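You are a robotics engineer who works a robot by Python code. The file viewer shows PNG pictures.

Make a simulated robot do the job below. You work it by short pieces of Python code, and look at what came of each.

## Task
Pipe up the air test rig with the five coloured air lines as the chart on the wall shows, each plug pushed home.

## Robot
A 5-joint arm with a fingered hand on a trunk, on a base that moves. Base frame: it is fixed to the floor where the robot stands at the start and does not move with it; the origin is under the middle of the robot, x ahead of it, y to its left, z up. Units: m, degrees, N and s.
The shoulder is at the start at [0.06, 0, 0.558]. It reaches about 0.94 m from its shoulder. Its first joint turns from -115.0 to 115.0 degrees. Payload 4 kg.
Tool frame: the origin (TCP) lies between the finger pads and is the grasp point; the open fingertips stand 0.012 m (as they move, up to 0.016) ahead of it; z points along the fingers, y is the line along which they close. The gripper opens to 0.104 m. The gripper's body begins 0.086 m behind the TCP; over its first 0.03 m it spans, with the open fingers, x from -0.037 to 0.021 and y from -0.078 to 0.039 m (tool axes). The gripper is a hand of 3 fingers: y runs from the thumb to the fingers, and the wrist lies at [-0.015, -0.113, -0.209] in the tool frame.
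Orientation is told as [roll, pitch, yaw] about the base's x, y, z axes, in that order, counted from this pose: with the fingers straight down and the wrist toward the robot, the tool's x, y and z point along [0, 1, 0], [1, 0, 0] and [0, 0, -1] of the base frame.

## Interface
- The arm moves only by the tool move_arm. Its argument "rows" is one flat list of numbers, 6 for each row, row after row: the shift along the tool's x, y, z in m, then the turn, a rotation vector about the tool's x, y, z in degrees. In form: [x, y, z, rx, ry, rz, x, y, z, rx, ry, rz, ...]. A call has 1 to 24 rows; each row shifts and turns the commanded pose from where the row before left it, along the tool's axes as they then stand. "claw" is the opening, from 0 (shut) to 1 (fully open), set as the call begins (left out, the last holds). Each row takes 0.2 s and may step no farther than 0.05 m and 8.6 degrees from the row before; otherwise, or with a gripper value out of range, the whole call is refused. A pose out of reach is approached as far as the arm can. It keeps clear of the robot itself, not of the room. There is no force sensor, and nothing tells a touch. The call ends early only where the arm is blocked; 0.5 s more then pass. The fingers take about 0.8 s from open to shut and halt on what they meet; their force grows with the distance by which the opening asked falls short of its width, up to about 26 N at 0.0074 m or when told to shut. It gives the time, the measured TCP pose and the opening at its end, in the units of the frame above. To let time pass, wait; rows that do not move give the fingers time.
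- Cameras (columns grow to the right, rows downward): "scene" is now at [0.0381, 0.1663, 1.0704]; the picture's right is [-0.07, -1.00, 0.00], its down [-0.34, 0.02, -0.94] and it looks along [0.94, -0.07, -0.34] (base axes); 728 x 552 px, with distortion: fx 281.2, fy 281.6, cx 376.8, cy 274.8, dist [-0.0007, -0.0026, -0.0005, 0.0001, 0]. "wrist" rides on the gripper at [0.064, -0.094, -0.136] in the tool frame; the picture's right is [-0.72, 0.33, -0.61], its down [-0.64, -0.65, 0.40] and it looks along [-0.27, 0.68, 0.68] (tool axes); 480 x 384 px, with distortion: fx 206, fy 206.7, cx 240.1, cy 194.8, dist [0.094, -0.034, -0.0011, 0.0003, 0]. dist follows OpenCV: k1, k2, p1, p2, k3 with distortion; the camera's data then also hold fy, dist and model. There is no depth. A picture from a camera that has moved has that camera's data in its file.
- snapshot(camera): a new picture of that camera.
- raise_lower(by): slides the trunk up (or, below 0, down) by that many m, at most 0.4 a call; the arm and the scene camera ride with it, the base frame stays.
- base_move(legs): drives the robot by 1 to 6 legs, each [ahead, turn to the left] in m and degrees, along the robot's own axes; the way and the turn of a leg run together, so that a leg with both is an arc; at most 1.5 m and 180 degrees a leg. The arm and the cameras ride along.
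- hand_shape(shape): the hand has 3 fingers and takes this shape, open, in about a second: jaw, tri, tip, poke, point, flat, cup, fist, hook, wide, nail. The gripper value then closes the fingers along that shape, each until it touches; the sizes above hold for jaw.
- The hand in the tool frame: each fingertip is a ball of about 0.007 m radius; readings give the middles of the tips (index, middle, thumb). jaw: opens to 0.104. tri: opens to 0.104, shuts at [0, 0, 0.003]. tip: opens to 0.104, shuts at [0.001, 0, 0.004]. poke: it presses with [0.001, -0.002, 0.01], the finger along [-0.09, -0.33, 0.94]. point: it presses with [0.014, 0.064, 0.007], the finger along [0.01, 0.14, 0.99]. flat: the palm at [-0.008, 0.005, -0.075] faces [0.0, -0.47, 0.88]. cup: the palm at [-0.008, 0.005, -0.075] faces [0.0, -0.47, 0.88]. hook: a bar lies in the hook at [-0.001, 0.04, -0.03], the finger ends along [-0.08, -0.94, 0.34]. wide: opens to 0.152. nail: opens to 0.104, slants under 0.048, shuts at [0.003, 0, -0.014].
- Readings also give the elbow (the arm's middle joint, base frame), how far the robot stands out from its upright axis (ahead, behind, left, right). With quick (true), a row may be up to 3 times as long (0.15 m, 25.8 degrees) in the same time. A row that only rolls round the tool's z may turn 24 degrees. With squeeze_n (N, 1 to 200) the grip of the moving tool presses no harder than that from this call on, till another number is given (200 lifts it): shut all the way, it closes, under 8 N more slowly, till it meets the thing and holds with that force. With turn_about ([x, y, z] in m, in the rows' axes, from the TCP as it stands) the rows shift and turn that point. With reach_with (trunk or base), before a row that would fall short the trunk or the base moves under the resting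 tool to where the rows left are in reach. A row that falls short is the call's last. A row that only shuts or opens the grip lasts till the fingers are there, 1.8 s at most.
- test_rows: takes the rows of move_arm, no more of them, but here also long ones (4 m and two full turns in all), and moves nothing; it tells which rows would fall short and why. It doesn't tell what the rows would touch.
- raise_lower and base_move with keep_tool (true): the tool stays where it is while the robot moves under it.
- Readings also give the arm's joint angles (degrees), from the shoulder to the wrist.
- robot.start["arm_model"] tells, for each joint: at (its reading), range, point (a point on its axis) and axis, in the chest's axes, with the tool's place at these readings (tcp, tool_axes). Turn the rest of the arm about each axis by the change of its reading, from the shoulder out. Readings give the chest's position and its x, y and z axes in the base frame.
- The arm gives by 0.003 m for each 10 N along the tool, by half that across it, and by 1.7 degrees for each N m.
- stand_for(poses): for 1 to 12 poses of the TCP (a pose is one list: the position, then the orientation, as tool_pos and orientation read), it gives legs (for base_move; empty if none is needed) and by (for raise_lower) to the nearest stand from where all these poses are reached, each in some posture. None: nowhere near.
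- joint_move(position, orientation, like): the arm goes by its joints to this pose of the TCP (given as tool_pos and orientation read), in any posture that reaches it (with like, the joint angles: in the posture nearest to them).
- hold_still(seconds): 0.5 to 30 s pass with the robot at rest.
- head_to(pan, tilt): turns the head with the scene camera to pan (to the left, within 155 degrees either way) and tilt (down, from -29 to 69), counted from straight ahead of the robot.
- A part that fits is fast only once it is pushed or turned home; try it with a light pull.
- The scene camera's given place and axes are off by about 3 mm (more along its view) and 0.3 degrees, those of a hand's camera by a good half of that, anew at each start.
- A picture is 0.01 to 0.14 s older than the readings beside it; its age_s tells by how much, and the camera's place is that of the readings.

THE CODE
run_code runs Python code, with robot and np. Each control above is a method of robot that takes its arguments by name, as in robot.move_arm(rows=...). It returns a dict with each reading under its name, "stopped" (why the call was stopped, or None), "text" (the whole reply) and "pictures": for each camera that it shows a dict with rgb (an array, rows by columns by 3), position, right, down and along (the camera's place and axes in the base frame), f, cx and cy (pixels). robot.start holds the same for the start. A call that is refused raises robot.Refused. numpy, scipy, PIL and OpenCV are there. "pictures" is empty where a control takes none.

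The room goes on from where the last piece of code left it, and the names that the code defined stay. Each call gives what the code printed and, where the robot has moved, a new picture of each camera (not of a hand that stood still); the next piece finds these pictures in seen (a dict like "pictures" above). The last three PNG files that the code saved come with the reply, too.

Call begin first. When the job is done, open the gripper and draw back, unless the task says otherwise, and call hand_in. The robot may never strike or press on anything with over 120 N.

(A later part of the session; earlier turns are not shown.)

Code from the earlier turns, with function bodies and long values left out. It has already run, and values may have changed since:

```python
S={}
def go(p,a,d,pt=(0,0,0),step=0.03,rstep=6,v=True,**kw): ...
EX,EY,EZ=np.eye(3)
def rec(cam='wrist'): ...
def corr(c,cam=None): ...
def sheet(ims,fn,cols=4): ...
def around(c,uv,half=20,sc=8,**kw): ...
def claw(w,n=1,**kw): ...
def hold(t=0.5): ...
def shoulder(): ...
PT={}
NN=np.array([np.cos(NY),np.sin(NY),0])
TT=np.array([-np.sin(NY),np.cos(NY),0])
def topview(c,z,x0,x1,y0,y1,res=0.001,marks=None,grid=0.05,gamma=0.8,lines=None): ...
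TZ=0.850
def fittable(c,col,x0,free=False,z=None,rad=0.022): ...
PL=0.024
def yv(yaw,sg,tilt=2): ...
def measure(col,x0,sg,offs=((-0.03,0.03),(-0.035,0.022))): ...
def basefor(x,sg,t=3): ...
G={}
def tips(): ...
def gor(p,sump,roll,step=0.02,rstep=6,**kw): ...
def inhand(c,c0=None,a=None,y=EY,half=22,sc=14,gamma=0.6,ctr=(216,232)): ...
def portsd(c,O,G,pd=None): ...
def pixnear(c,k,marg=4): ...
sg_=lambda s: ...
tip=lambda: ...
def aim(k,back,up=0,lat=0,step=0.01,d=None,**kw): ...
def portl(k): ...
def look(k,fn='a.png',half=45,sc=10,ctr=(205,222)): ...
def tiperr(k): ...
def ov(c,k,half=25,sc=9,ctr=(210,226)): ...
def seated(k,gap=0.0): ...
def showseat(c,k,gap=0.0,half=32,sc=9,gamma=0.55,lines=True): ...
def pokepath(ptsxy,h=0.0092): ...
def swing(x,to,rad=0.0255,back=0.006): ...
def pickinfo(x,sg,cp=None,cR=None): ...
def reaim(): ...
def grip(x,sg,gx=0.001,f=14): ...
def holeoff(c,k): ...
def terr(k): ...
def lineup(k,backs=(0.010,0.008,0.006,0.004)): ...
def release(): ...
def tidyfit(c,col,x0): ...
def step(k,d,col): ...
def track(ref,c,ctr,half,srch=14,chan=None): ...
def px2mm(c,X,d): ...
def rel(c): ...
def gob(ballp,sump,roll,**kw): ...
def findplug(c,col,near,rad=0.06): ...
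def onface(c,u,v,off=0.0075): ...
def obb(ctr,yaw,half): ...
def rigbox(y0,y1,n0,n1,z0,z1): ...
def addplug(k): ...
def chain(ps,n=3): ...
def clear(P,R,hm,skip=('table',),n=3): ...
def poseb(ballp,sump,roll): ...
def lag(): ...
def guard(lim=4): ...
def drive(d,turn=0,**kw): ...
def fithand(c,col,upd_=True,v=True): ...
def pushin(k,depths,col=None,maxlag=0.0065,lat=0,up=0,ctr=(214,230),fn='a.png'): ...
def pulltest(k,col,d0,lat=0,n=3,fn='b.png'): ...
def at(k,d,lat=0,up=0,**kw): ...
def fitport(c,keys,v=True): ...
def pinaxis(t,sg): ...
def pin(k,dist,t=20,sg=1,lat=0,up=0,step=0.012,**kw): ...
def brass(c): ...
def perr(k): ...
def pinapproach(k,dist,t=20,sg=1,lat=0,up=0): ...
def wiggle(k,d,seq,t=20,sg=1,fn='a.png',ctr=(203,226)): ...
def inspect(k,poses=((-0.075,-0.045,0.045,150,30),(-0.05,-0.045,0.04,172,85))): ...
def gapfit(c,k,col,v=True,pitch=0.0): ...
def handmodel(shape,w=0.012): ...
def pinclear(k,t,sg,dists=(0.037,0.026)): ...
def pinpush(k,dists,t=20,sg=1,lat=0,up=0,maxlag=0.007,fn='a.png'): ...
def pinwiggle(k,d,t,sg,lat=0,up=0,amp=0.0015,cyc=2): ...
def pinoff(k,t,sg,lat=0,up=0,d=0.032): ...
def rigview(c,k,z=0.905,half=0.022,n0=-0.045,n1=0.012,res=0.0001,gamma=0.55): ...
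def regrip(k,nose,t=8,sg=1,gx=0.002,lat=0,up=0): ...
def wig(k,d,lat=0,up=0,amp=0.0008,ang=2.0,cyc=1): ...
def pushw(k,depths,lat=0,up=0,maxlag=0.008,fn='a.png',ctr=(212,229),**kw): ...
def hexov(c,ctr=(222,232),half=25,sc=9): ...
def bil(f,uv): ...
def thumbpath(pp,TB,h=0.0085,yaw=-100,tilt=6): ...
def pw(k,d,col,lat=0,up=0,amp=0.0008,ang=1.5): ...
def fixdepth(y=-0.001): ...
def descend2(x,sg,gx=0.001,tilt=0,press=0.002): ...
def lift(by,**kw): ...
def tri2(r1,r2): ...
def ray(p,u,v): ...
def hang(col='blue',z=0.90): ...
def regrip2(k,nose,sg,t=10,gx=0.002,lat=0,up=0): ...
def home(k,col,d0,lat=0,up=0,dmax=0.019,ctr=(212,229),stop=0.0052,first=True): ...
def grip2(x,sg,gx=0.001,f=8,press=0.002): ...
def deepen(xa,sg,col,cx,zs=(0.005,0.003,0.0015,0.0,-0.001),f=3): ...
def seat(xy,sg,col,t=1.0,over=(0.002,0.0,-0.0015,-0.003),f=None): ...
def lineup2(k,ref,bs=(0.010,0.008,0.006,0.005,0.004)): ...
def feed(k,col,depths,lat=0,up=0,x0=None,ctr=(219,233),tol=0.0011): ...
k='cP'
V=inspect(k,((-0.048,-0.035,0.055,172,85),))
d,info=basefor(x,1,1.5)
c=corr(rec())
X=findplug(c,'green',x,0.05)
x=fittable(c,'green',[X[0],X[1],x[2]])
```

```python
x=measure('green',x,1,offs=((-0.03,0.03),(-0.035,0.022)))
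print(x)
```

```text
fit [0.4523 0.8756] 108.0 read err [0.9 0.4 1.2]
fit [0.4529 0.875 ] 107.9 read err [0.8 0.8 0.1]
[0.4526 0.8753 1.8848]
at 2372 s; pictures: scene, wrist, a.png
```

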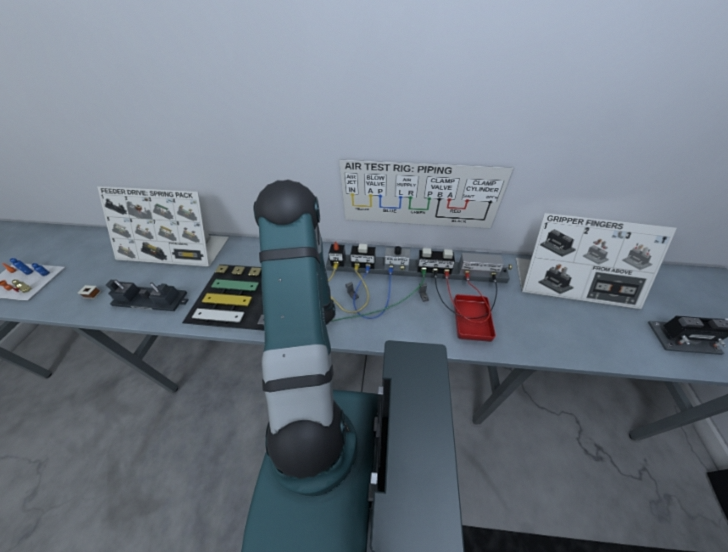

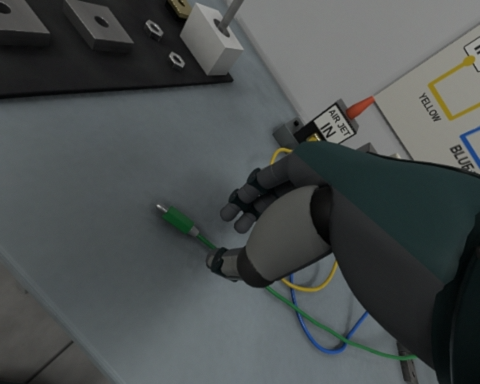

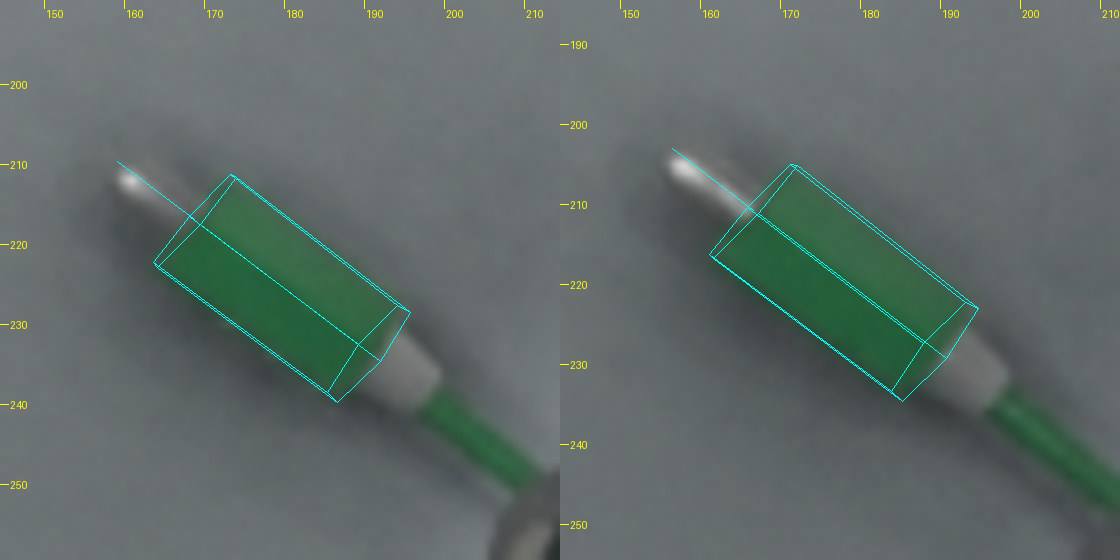

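```python
grip2(x,1,gx=0.0015,f=6,press=0.0022)
```

```text
err [ 0.8 -0.4 -0.9]
at [ 0.4 -0.5  0.2] t 1.5
open 0.0095 [[8.2, 10.8, 3.7], [-8.9, 10.5, 2.9], [0.4, -13.2, 3.4]]
at 2382 s; pictures: scene, wrist, b.png
```

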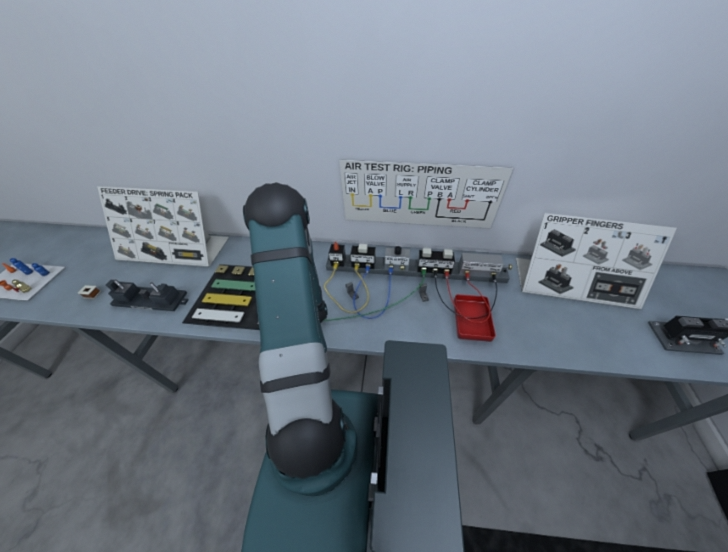

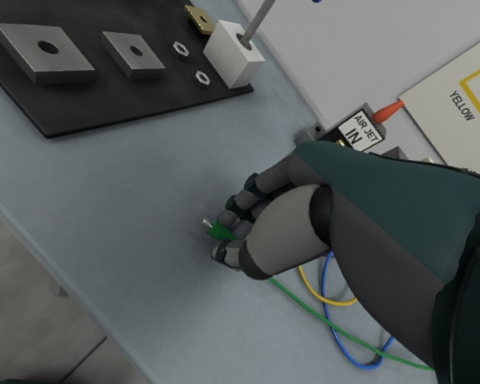

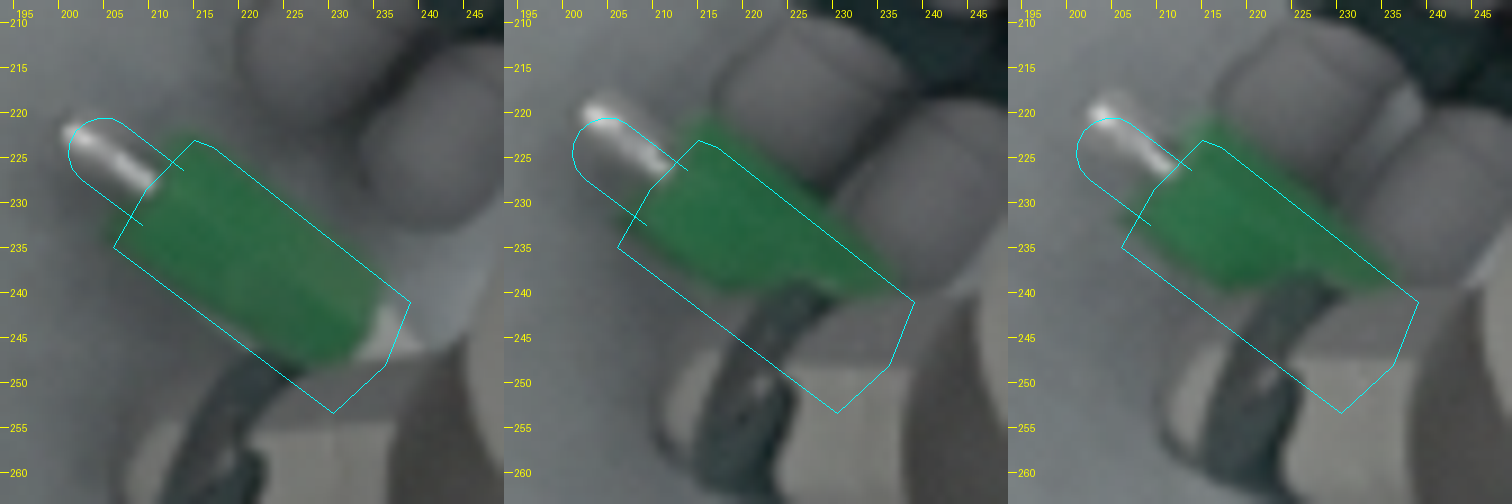

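```python
c=S['c']
sc_=rec('scene')
sheet([around(c,(350,335),50,7,gamma=0.6),around(sc_,(370,305),50,7,gamma=0.8)],'a.png',2)
print(S['q'],S['p'],shoulder())
fithand(c,'green',False)
```

```text
[ 73.6  47.5   0.  129.6   0.  -34.2   2.4] [0.4538 0.8728 0.8748] [0.0424 0.7042 1.2361]
in hand: along 2.3 lat 1.5 turn 1.5 [0.0038 0.0002 0.0059] [0.9997 0.0219 0.0123]
at 2382 s; pictures: a.png
```

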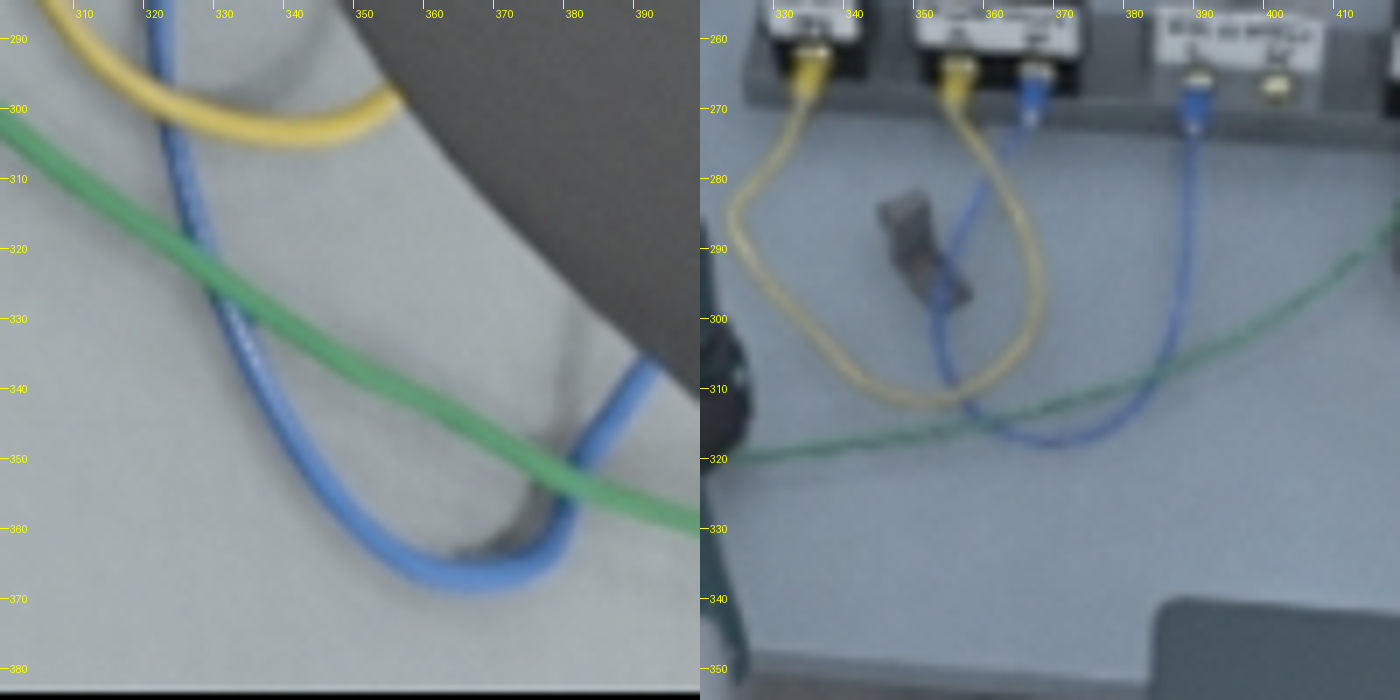

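```python
print(S['q'][1]+S['q'][3]+S['q'][5])
gor([0.47,0.84,0.93],152,15);tips()
gor([0.51,0.78,0.95],165,50);tips()
drive(-0.11);tips();print(shoulder(),S['p'])
gor([0.60,0.61,0.955],175,85);hold();tips()
c=corr(rec());S['c']=c
fithand(c,'green');fixdepth()
sheet([hexov(c),inhand(c,G['c'],G['a'],half=28,sc=9,ctr=(222,236))],'a.png',2)
print(S['q'],S['p'])
```

```text
142.89999999999998
open 0.0094 [[8.2, 10.8, 3.7], [-8.9, 10.5, 2.9], [0.4, -13.2, 3.4]]
open 0.0077 [[9.3, 11.3, 4.3], [-9.0, 10.7, 4.2], [-1.0, -13.7, 3.2]]
open 0.0093 [[8.1, 11.7, 3.6], [-8.9, 9.8, 3.8], [0.6, -13.0, 2.1]]
[0.0506 0.5891 1.2362] [0.517  0.6627 0.9491]
open 0.0102 [[7.3, 10.8, 2.3], [-9.1, 10.5, 2.7], [-0.1, -14.2, 2.5]]
in hand: along 2.1 lat 1.2 turn 0.6 [0.0036 0.     0.0061] [0.9997 0.0088 0.0207]
c [ 0.0042 -0.001   0.0045] a [0.9997 0.0088 0.0207]
[95.3 45.8  0.  95.8  0.  33.4 84.7] [0.5998 0.6082 0.954 ]
at 2391 s; pictures: scene, wrist, a.png
```

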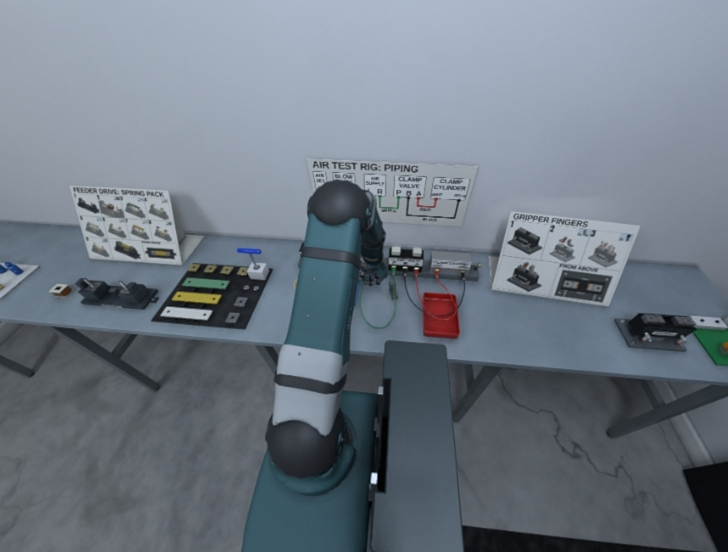

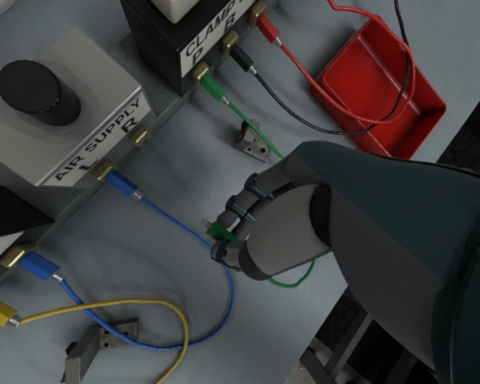

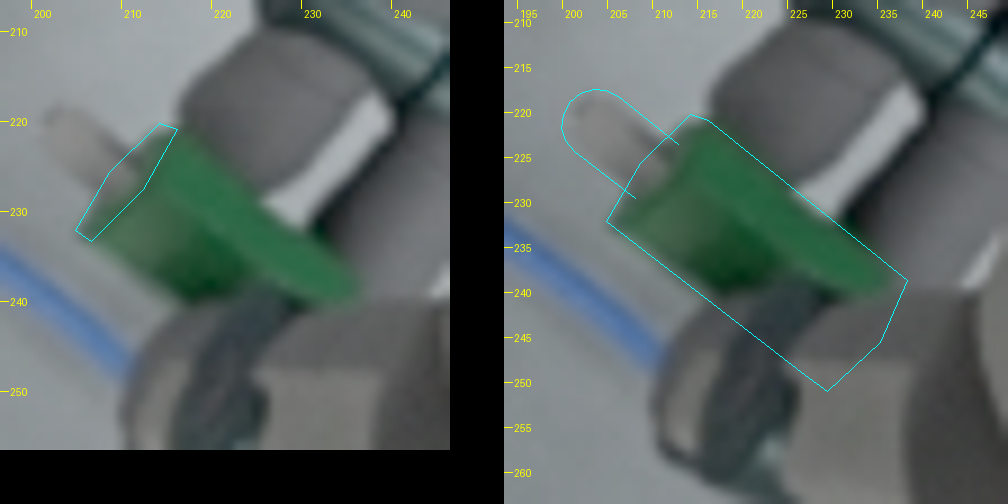

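```python
aim('R',0.025,0.03);aim('R',0.012,0.005)
hold();c=corr(rec());S['c']=c;fithand(c,'green');fixdepth(-0.0012)
lineup2('R','L',(0.010,0.008,0.006,0.004))
sheet([ov(S['c'],'R',half=25,sc=12),around(S['c'],(210,226),25,12,gamma=0.6)],'b.png',2)
print(S['q'],clear(S['p'],S['R'],handmodel('tri',0.010)))
```

```text
go err mm [-0.5669 -0.2712 -2.018 ] deg 0.07 q [96.8 57.1 75.5 45.8 84.1] open 0.0102
go err mm [-0.3607 -2.3049 -0.4756] deg 0.10 q [96.7 62.  70.4 46.  84.2] open 0.0102
in hand: along -0.7 lat -0.0 turn -0.2 [ 0.0036 -0.001   0.0045] [0.9997 0.0059 0.0225]
c [ 0.0037 -0.0012  0.0042] a [0.9997 0.0059 0.0225]
[[-0.1, -0.2, -0.5], [1.0, -0.8, 0.1], [1.6, -1.2, 0.2], [-0.2, -0.6, 0.4]] [ 0.0006 -0.0007  0.    ]
open 0.008 [[9.0, 10.4, 4.6], [-8.7, 10.6, 3.8], [-0.5, -13.0, 3.0]]
[96.5 63.8  0.  67.5  0.  47.  84.5] [('plugcP', 11.9), ('portR', 15.3), ('blocks', 16.5)]
at 2398 s; pictures: scene, wrist, a.png, b.png
```

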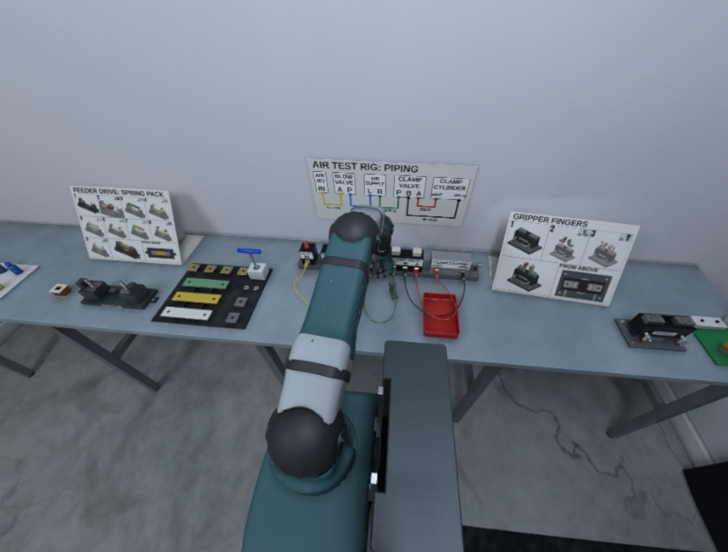

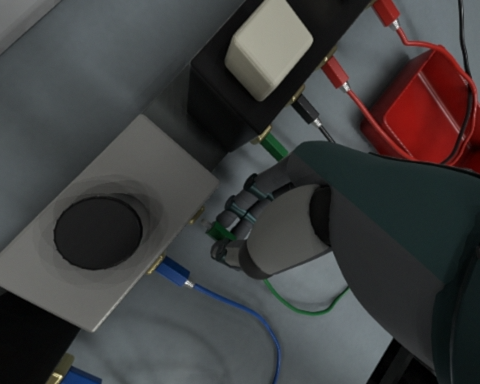

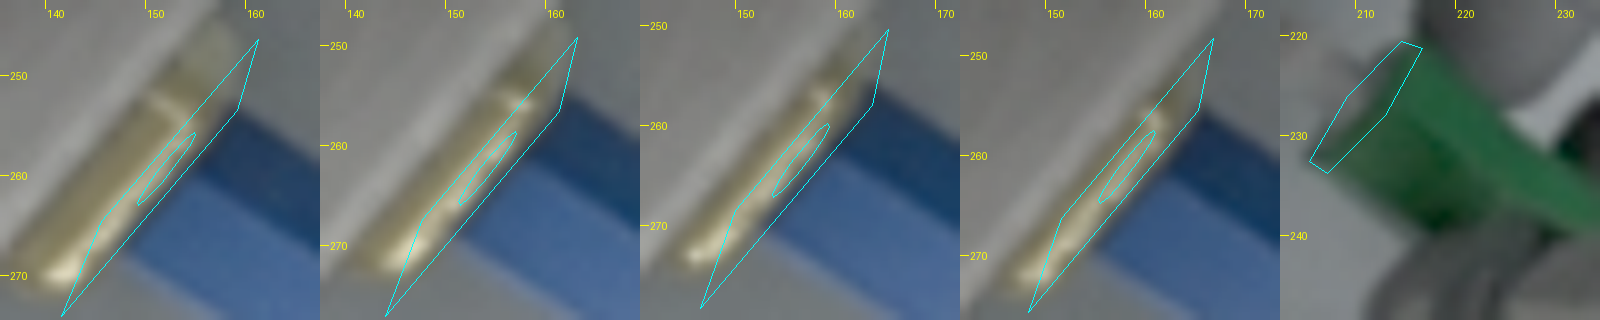

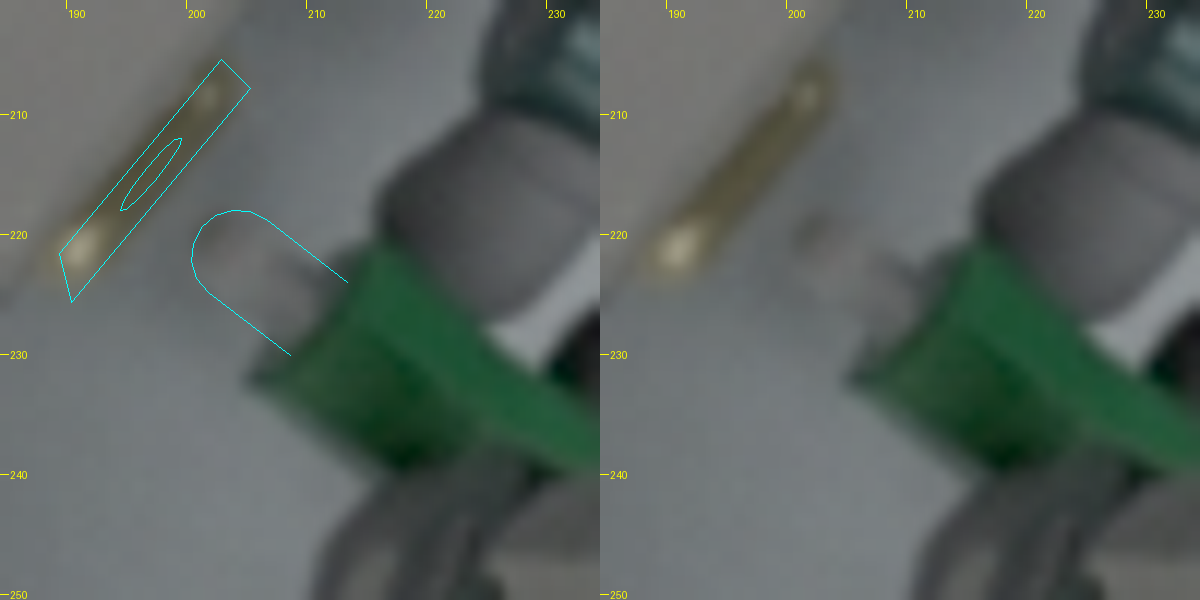

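```python
x0=feed('R','green',[-0.0015,0,0.0015,0.003,0.0045],ctr=(212,229));print(x0);tips()
```

```text
want -1.5 got [-1.7  0.4 -0.2] lag 0.2 slip -0.1 lat -0.0 turn -0.1 => nose -1.8 open 0.008
want 0.0 got [-0.5  1.8  0.7] lag 0.5 slip -0.6 lat -0.1 turn -0.1 => nose -1.2 open 0.0097
want 1.5 got [ 1.3  1.  -0.1] lag 0.2 slip -1.0 lat -0.0 turn 1.9 => nose 0.3 open 0.0085
want 3.0 got [2.3 0.8 0.7] lag 0.7 slip -1.3 lat 0.0 turn 1.2 => nose 1.0 open 0.0084
want 4.5 got [2.1 1.  0.4] lag 2.4 slip -1.5 lat -0.2 turn 1.6 => nose 0.6 open 0.0083
[-0.0001  0.0001  0.0081]
open 0.0083 [[8.8, 11.0, 3.6], [-9.8, 9.3, 4.2], [-0.4, -12.9, 2.7]]
at 2404 s; pictures: scene, wrist, a.png
```

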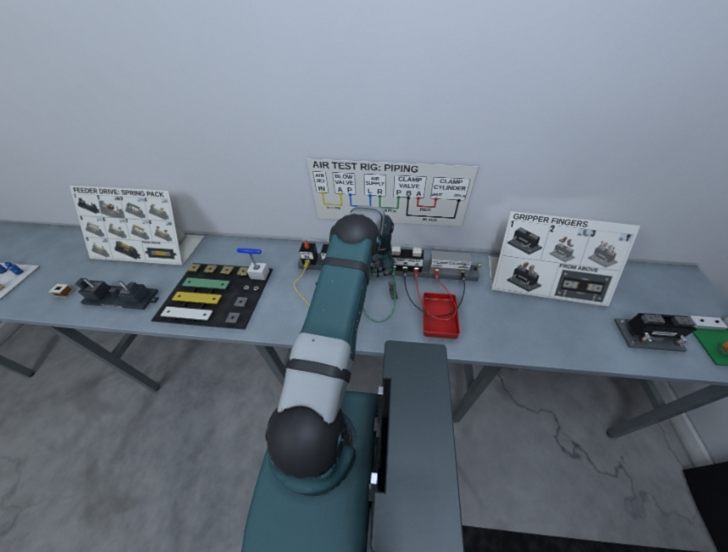

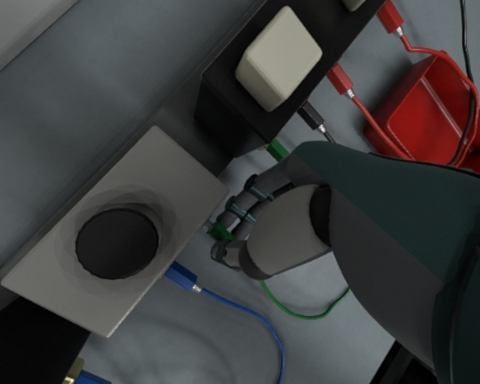

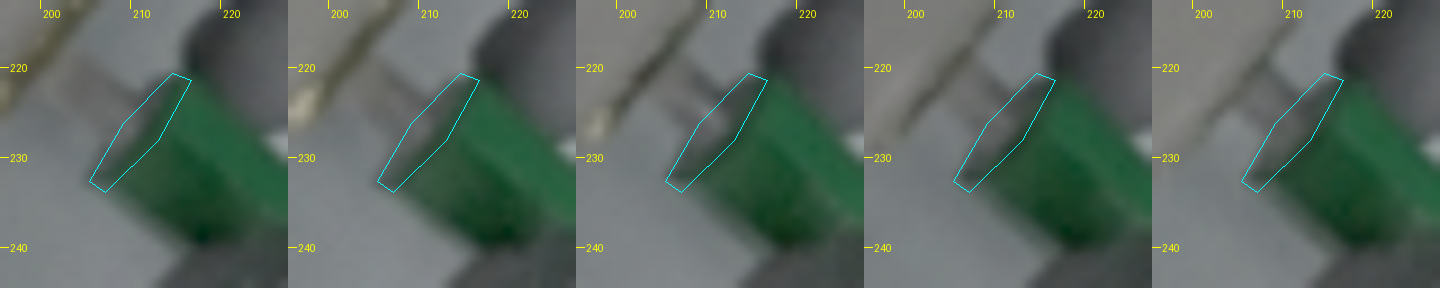

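```python
cs=[]
for d in (0.004,0.0052):
    c,m,x_=pw('R',d,'green',lat=-0.0008,up=-0.0002,amp=0.0005,ang=0.8);cs.append(c)
    if d-m[0]>0.0022 or abs(x_[1])>0.001: break
sheet([hexov(c,half=20,sc=10,ctr=(212,229)) for c in cs],'a.png',3)
```

```text
want 4.0 got [3.9 0.6 0.4] lag 0.1 slip -1.5 lat -0.4 turn 1.4 => nose 2.4 open 0.0083 [[7.8, 9.5, 3.9], [-9.8, 9.3, 4.2], [0.5, -14.0, 3.4]]
want 5.2 got [ 3.9 -0.7 -0.1] lag 1.3 slip -2.1 lat -0.6 turn 1.2 => nose 1.8 open 0.0083 [[7.8, 9.5, 3.9], [-9.8, 9.3, 4.2], [-0.3, -13.9, 3.1]]
at 2410 s; pictures: scene, wrist, a.png
```

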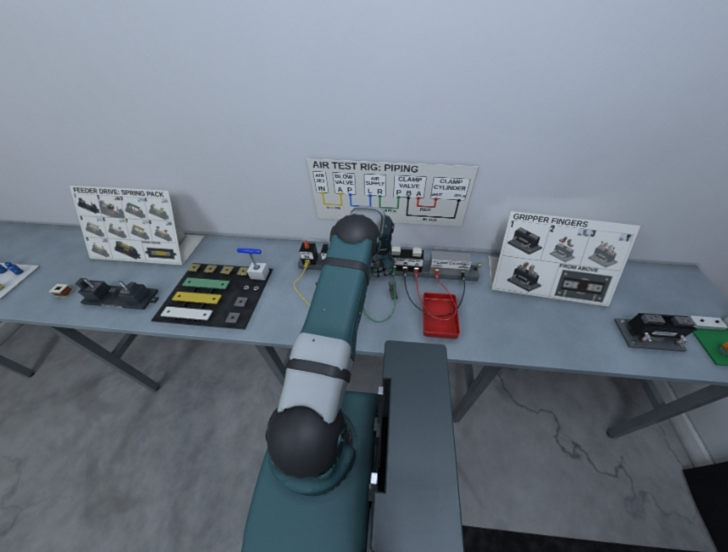

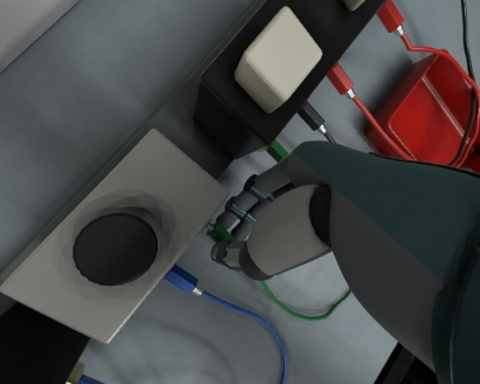

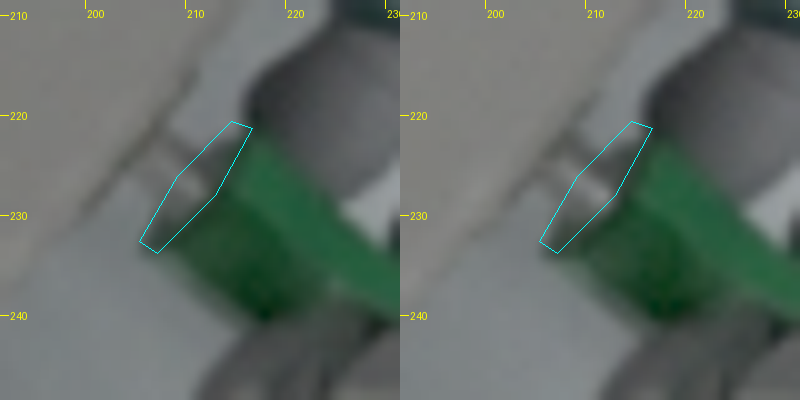

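```python
c=S['c'];e=c['position']-PT['R'];print('cam rel',e@NN,e@TT,e[2]); print(tip(),PL)
sheet([rigview(c,'R',gamma=0.5),rigview(c,'L',gamma=0.5),rigview(cs[0],'R',gamma=0.5)],'a.png',3)
```

```text
cam rel 0.03428783398282418 -0.013251226323479248 0.16461891734423606
[ 0.0257 -0.0011  0.0047] 0.024
at 2410 s; pictures: a.png
```

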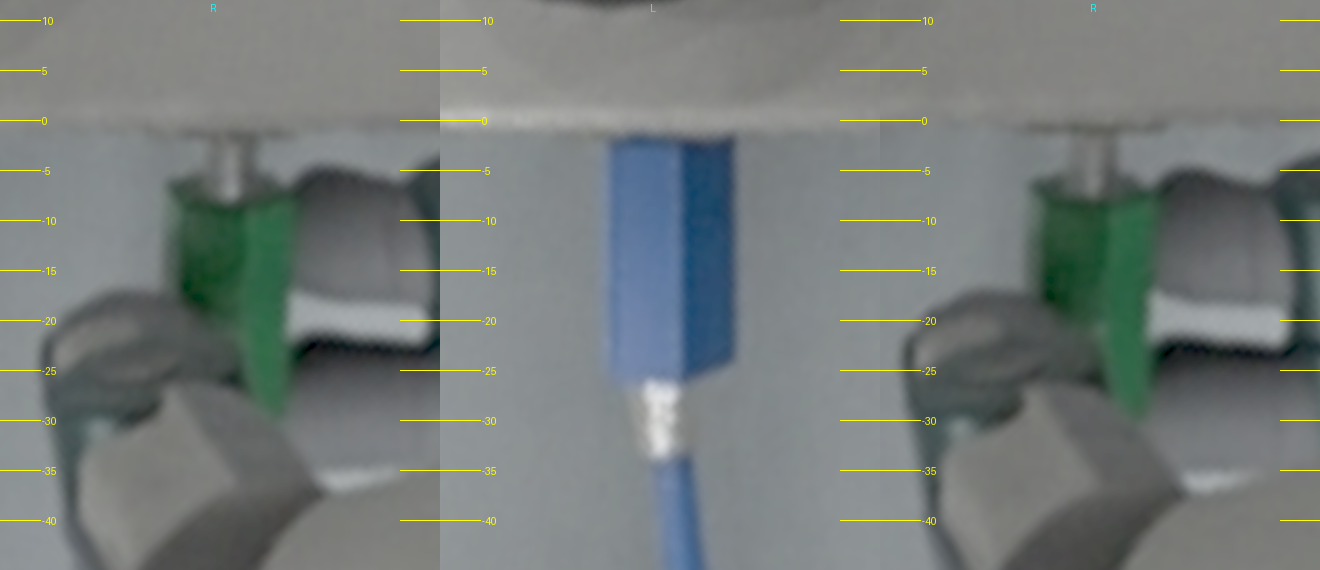

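```python
claw(0,squeeze_n=8);hold();tips();cs=[]
for d in (0.0063,0.0078):
    c,m,x_=pw('R',d,'green',lat=-0.0005,up=-0.0002,amp=0.0005,ang=0.8);cs.append(c)
    if d-m[0]>0.003 or abs(x_[1])>0.0013: break
sheet([rigview(c,'R',gamma=0.5) for c in cs]+[hexov(cs[-1],half=20,sc=10,ctr=(212,229))],'a.png',3)
```

```text
open 0.0085 [[7.8, 9.5, 3.9], [-9.4, 10.3, 2.9], [0.0, -14.2, 3.2]]
want 6.3 got [ 4.6 -0.3 -0.6] lag 1.7 slip -2.2 lat -0.5 turn 0.8 => nose 2.4 open 0.0081 [[9.1, 9.8, 3.5], [-9.4, 10.3, 2.9], [0.6, -14.5, 2.7]]
want 7.8 got [ 5.7 -0.1 -0.2] lag 2.1 slip -2.5 lat -0.3 turn 1.4 => nose 3.2 open 0.0066 [[9.1, 9.8, 3.5], [-8.6, 10.2, 4.4], [-0.2, -13.4, 3.1]]
at 2418 s; pictures: scene, wrist, a.png
```

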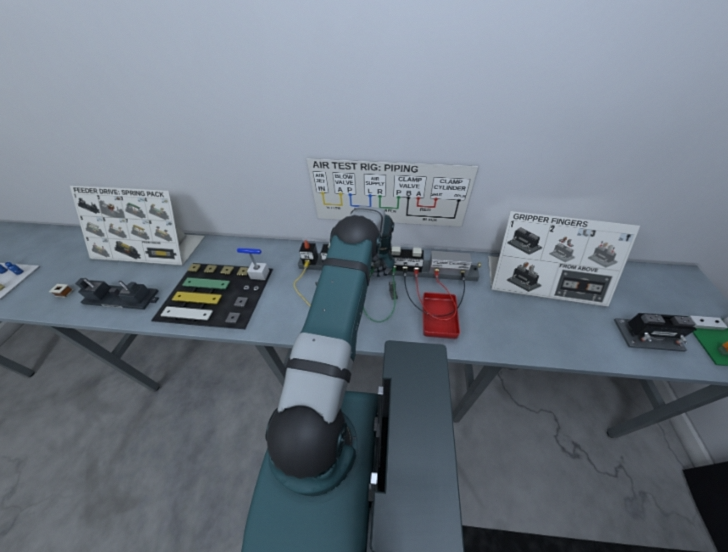

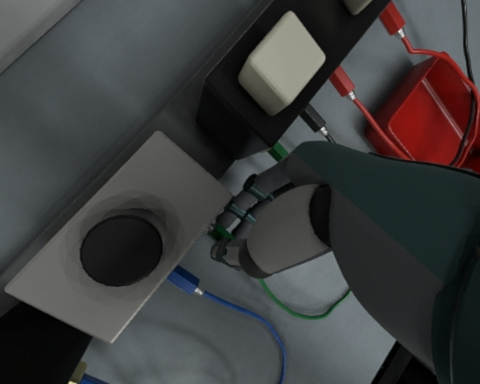

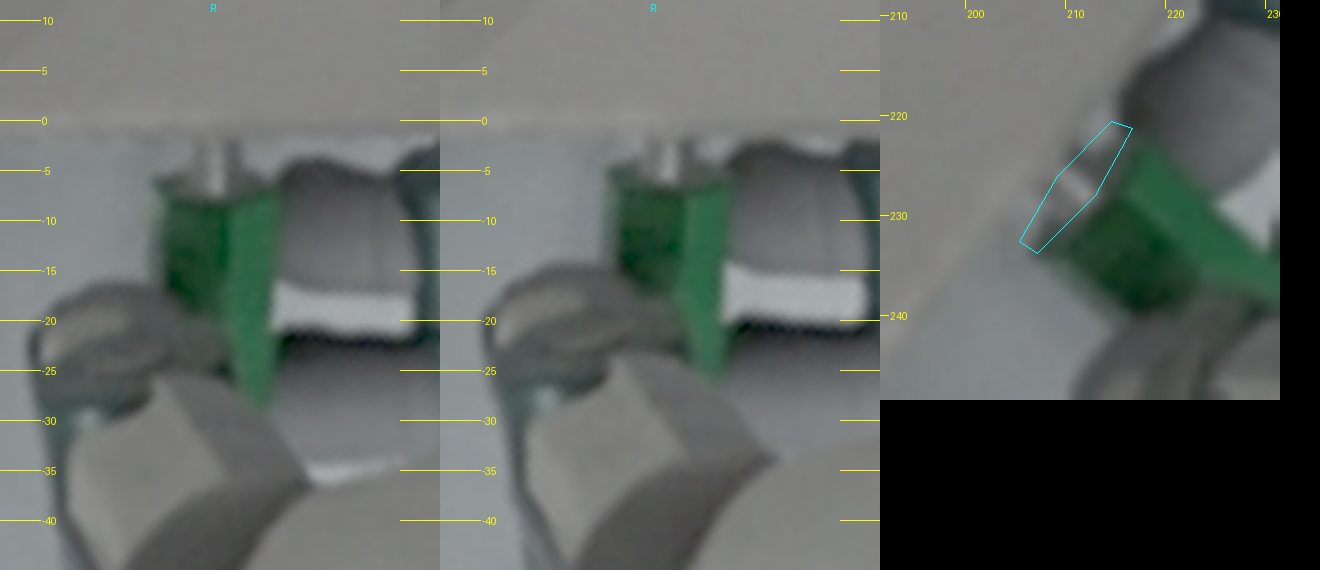

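```python
at('R',0.0058,-0.0005,-0.0002)
cs=regrip2('R',0.0048,1,t=10,gx=0.002,lat=-0.0005)
print(clear(S['p'],S['R'],handmodel('tri',0.022)),S['q'])
sheet([rigview(c,'R',gamma=0.5) for c in cs]+[hexov(cs[-1],half=25,sc=10,ctr=(218,232))],'a.png',3)
```

```text
hand [4.3 0.4 1. ]
[('portR', 6.9), ('plugcP', 11.5), ('blocks', 12.0)] [96.3 61.2  0.  73.8  0.  36.9 90.4]
at 2421 s; pictures: scene, wrist, a.png
```

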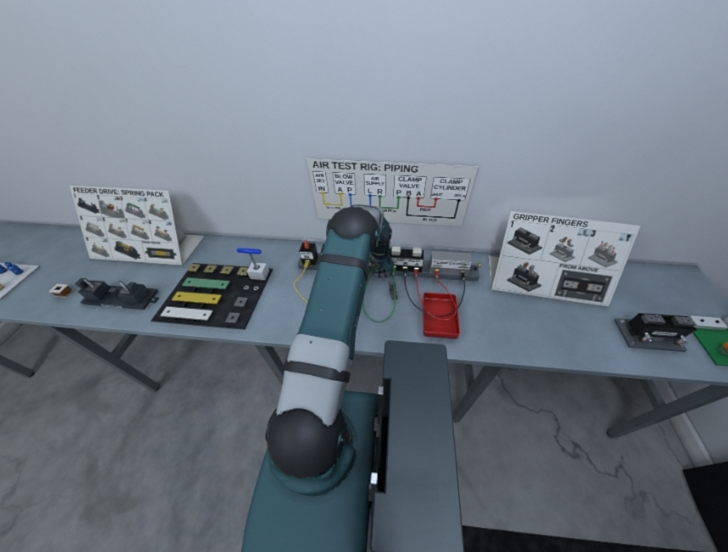

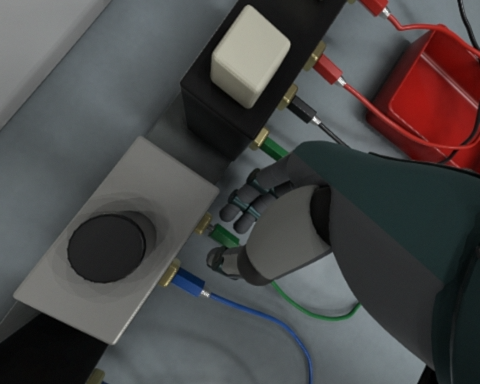

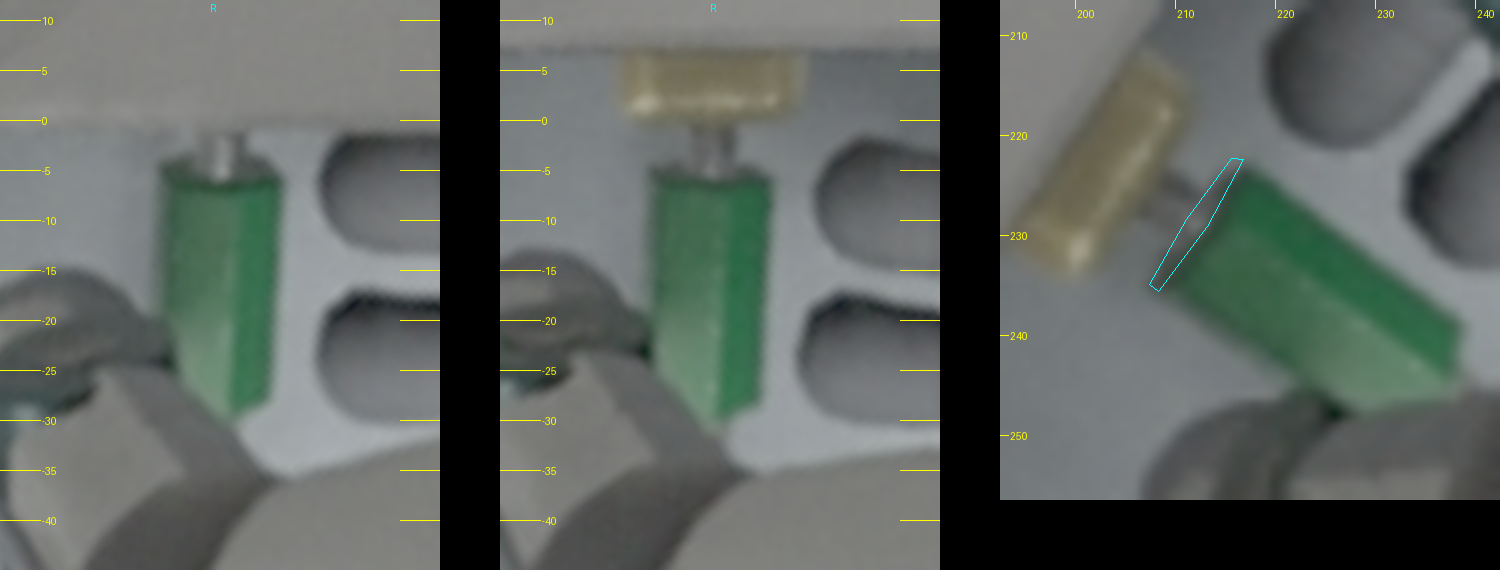

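```python
at('R',0.0048,-0.0006,-0.0006);m,cm=terr('R');print((1000*m).round(1))
d=home('R','green',0.007,lat=-0.0006,up=-0.0005);print(d)
sheet([rigview(S['c'],'R',gamma=0.5),rigview(S['c'],'L',gamma=0.5)],'b.png',2)
```

```text
[ 4.6 -1.1 -0.4]
open 0.0056 [[6.9, 7.7, 4.5], [-12.2, 6.9, 3.7], [-0.2, -14.3, 3.2]]
want 7.0 got [ 5.8 -1.3  0. ] lag 1.2 slip -2.0 lat -2.8 turn 2.5 => nose 3.8 open 0.0044 [[6.9, 7.7, 4.5], [-9.9, 7.1, 3.9], [-0.5, -14.2, 2.4]]
want 9.0 got [ 6.1 -1.6 -0.5] lag 2.9 slip -2.0 lat -2.5 turn 2.2 => nose 4.1 open 0.0043 [[7.8, 8.6, 3.5], [-8.7, 7.0, 3.6], [-1.2, -14.1, 2.1]]
want 11.0 got [ 6.3 -1.4 -0.3] lag 4.7 slip -2.2 lat -2.6 turn 2.4 => nose 4.1 open 0.0046 [[7.2, 8.6, 3.9], [-8.7, 7.0, 3.6], [-1.4, -14.0, 3.4]]
want 13.0 got [ 6.3 -1.9  0.5] lag 6.7 slip -3.6 lat -3.1 turn 0.5 => nose 2.7 open 0.0047 [[7.7, 6.4, 4.1], [-9.6, 5.9, 3.3], [-1.4, -14.0, 3.4]]
0.013000000000000001
at 2440 s; pictures: scene, wrist, a.png, b.png
```

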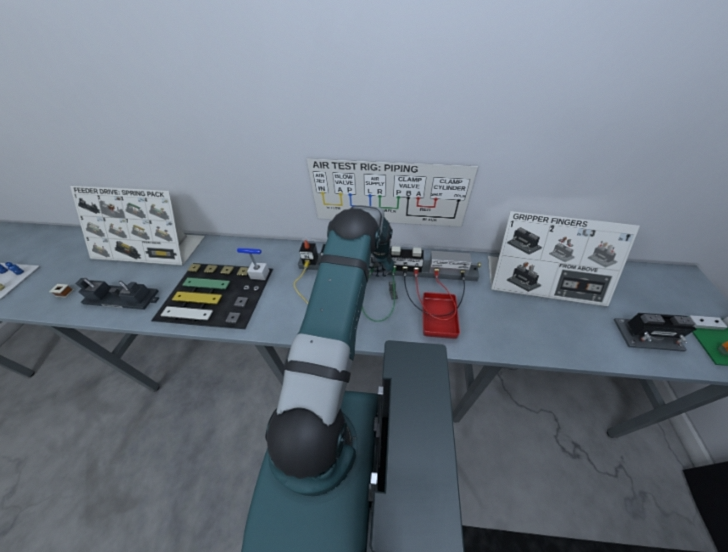

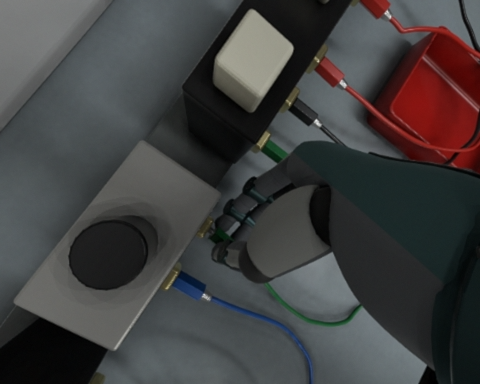

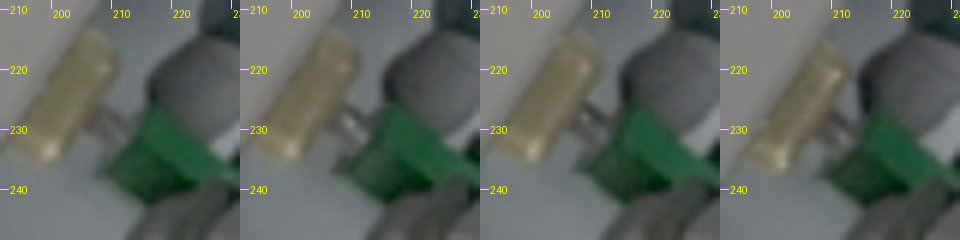

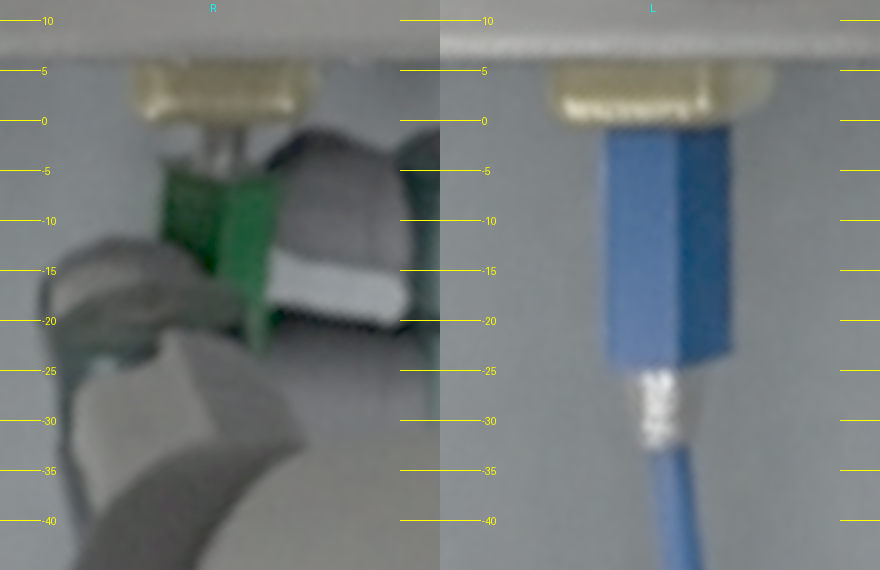

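```python
at('R',0.0068,-0.0012,-0.0003);hold();m,cm=terr('R');print((1000*m).round(1));tips();c1=S['c']
claw(0.022);hold();m,cm=terr('R');print((1000*m).round(1));c2=S['c'];tips()
sheet([rigview(c1,'R',gamma=0.5),rigview(c2,'R',gamma=0.5),hexov(c2,half=25,sc=10,ctr=(218,232))],'a.png',3)
```

```text
[ 4.8 -1.5  0.3]
open 0.0045 [[8.6, 8.1, 4.1], [-9.6, 5.9, 3.3], [2.1, -14.0, 3.0]]
[ 5. -1.  1.]
open 0.023 [[9.3, 17.7, 3.7], [-9.7, 18.0, 4.0], [-0.1, -19.2, 2.8]]
at 2444 s; pictures: scene, wrist, a.png
```

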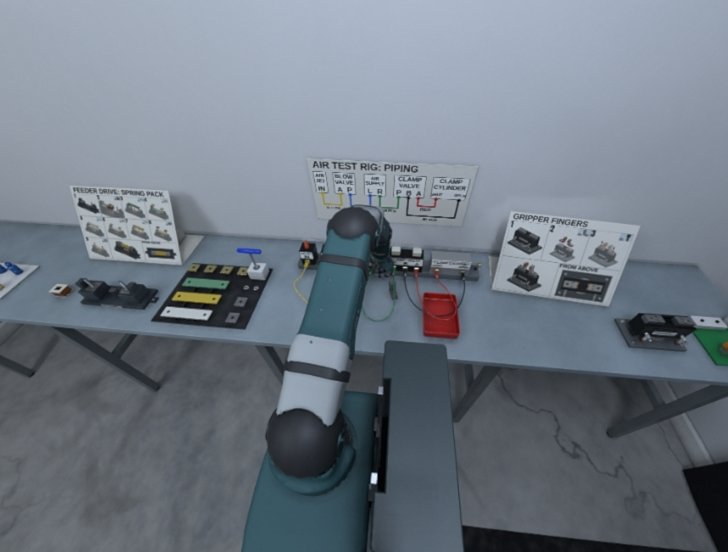

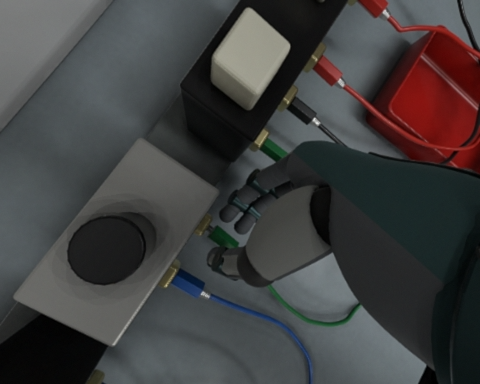

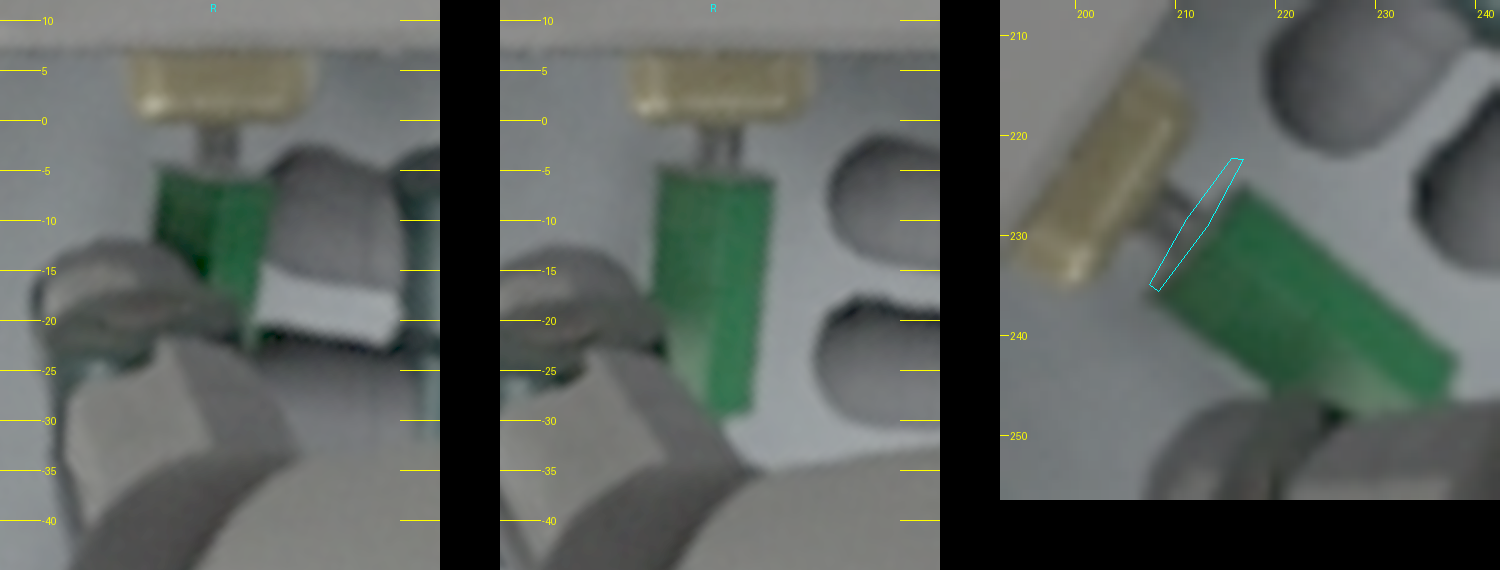

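```python
at('R',0.0046,-0.0004,-0.0008);m,cm=terr('R');print((1000*m).round(1))
claw(0,squeeze_n=6);hold();tips();m,cm=terr('R');print((1000*m).round(1));fithand(S['c'],'green',False);cs=[S['c']]
at('R',0.0046,-0.0012,-0.0008)
claw(0,squeeze_n=24);hold();tips();m,cm=terr('R');print((1000*m).round(1));x_=fithand(S['c'],'green',False);cs.append(S['c'])
la=float(np.clip(x_[1]/0.83,-0.0032,0));print('lat',la)
at('R',0.0050,la,-0.0008);m,cm=terr('R');print((1000*m).round(1));x_=fithand(S['c'],'green',False);cs.append(S['c']);tips()
sheet([rigview(c,'R',gamma=0.5) for c in cs],'a.png',3)
```

```text
[2.9 0.7 0.3]
open 0.0087 [[9.2, 9.1, 4.7], [-9.3, 10.3, 3.0], [0.0, -14.8, 3.4]]
[2.7 0.2 0.1]
in hand: along 0.1 lat -0.5 turn 3.2 [ 0.0021 -0.0015  0.0039] [0.9883 0.0472 0.1448]
open 0.0059 [[6.7, 8.1, 3.9], [-8.2, 8.5, 3.2], [-0.9, -13.7, 3.1]]
[ 4.4 -1.  -0.2]
in hand: along -0.4 lat -0.7 turn 1.1 [ 0.0015 -0.0016  0.0039] [0.9864 0.0171 0.1633]
lat -0.0008100113140143604
[ 4.4 -1.  -0.2]
in hand: along -0.5 lat -0.7 turn 1.1 [ 0.0014 -0.0016  0.0039] [0.9864 0.0163 0.1638]
open 0.0059 [[6.7, 8.1, 3.9], [-8.2, 8.5, 3.2], [-0.9, -13.7, 3.1]]
at 2451 s; pictures: scene, wrist, a.png
```

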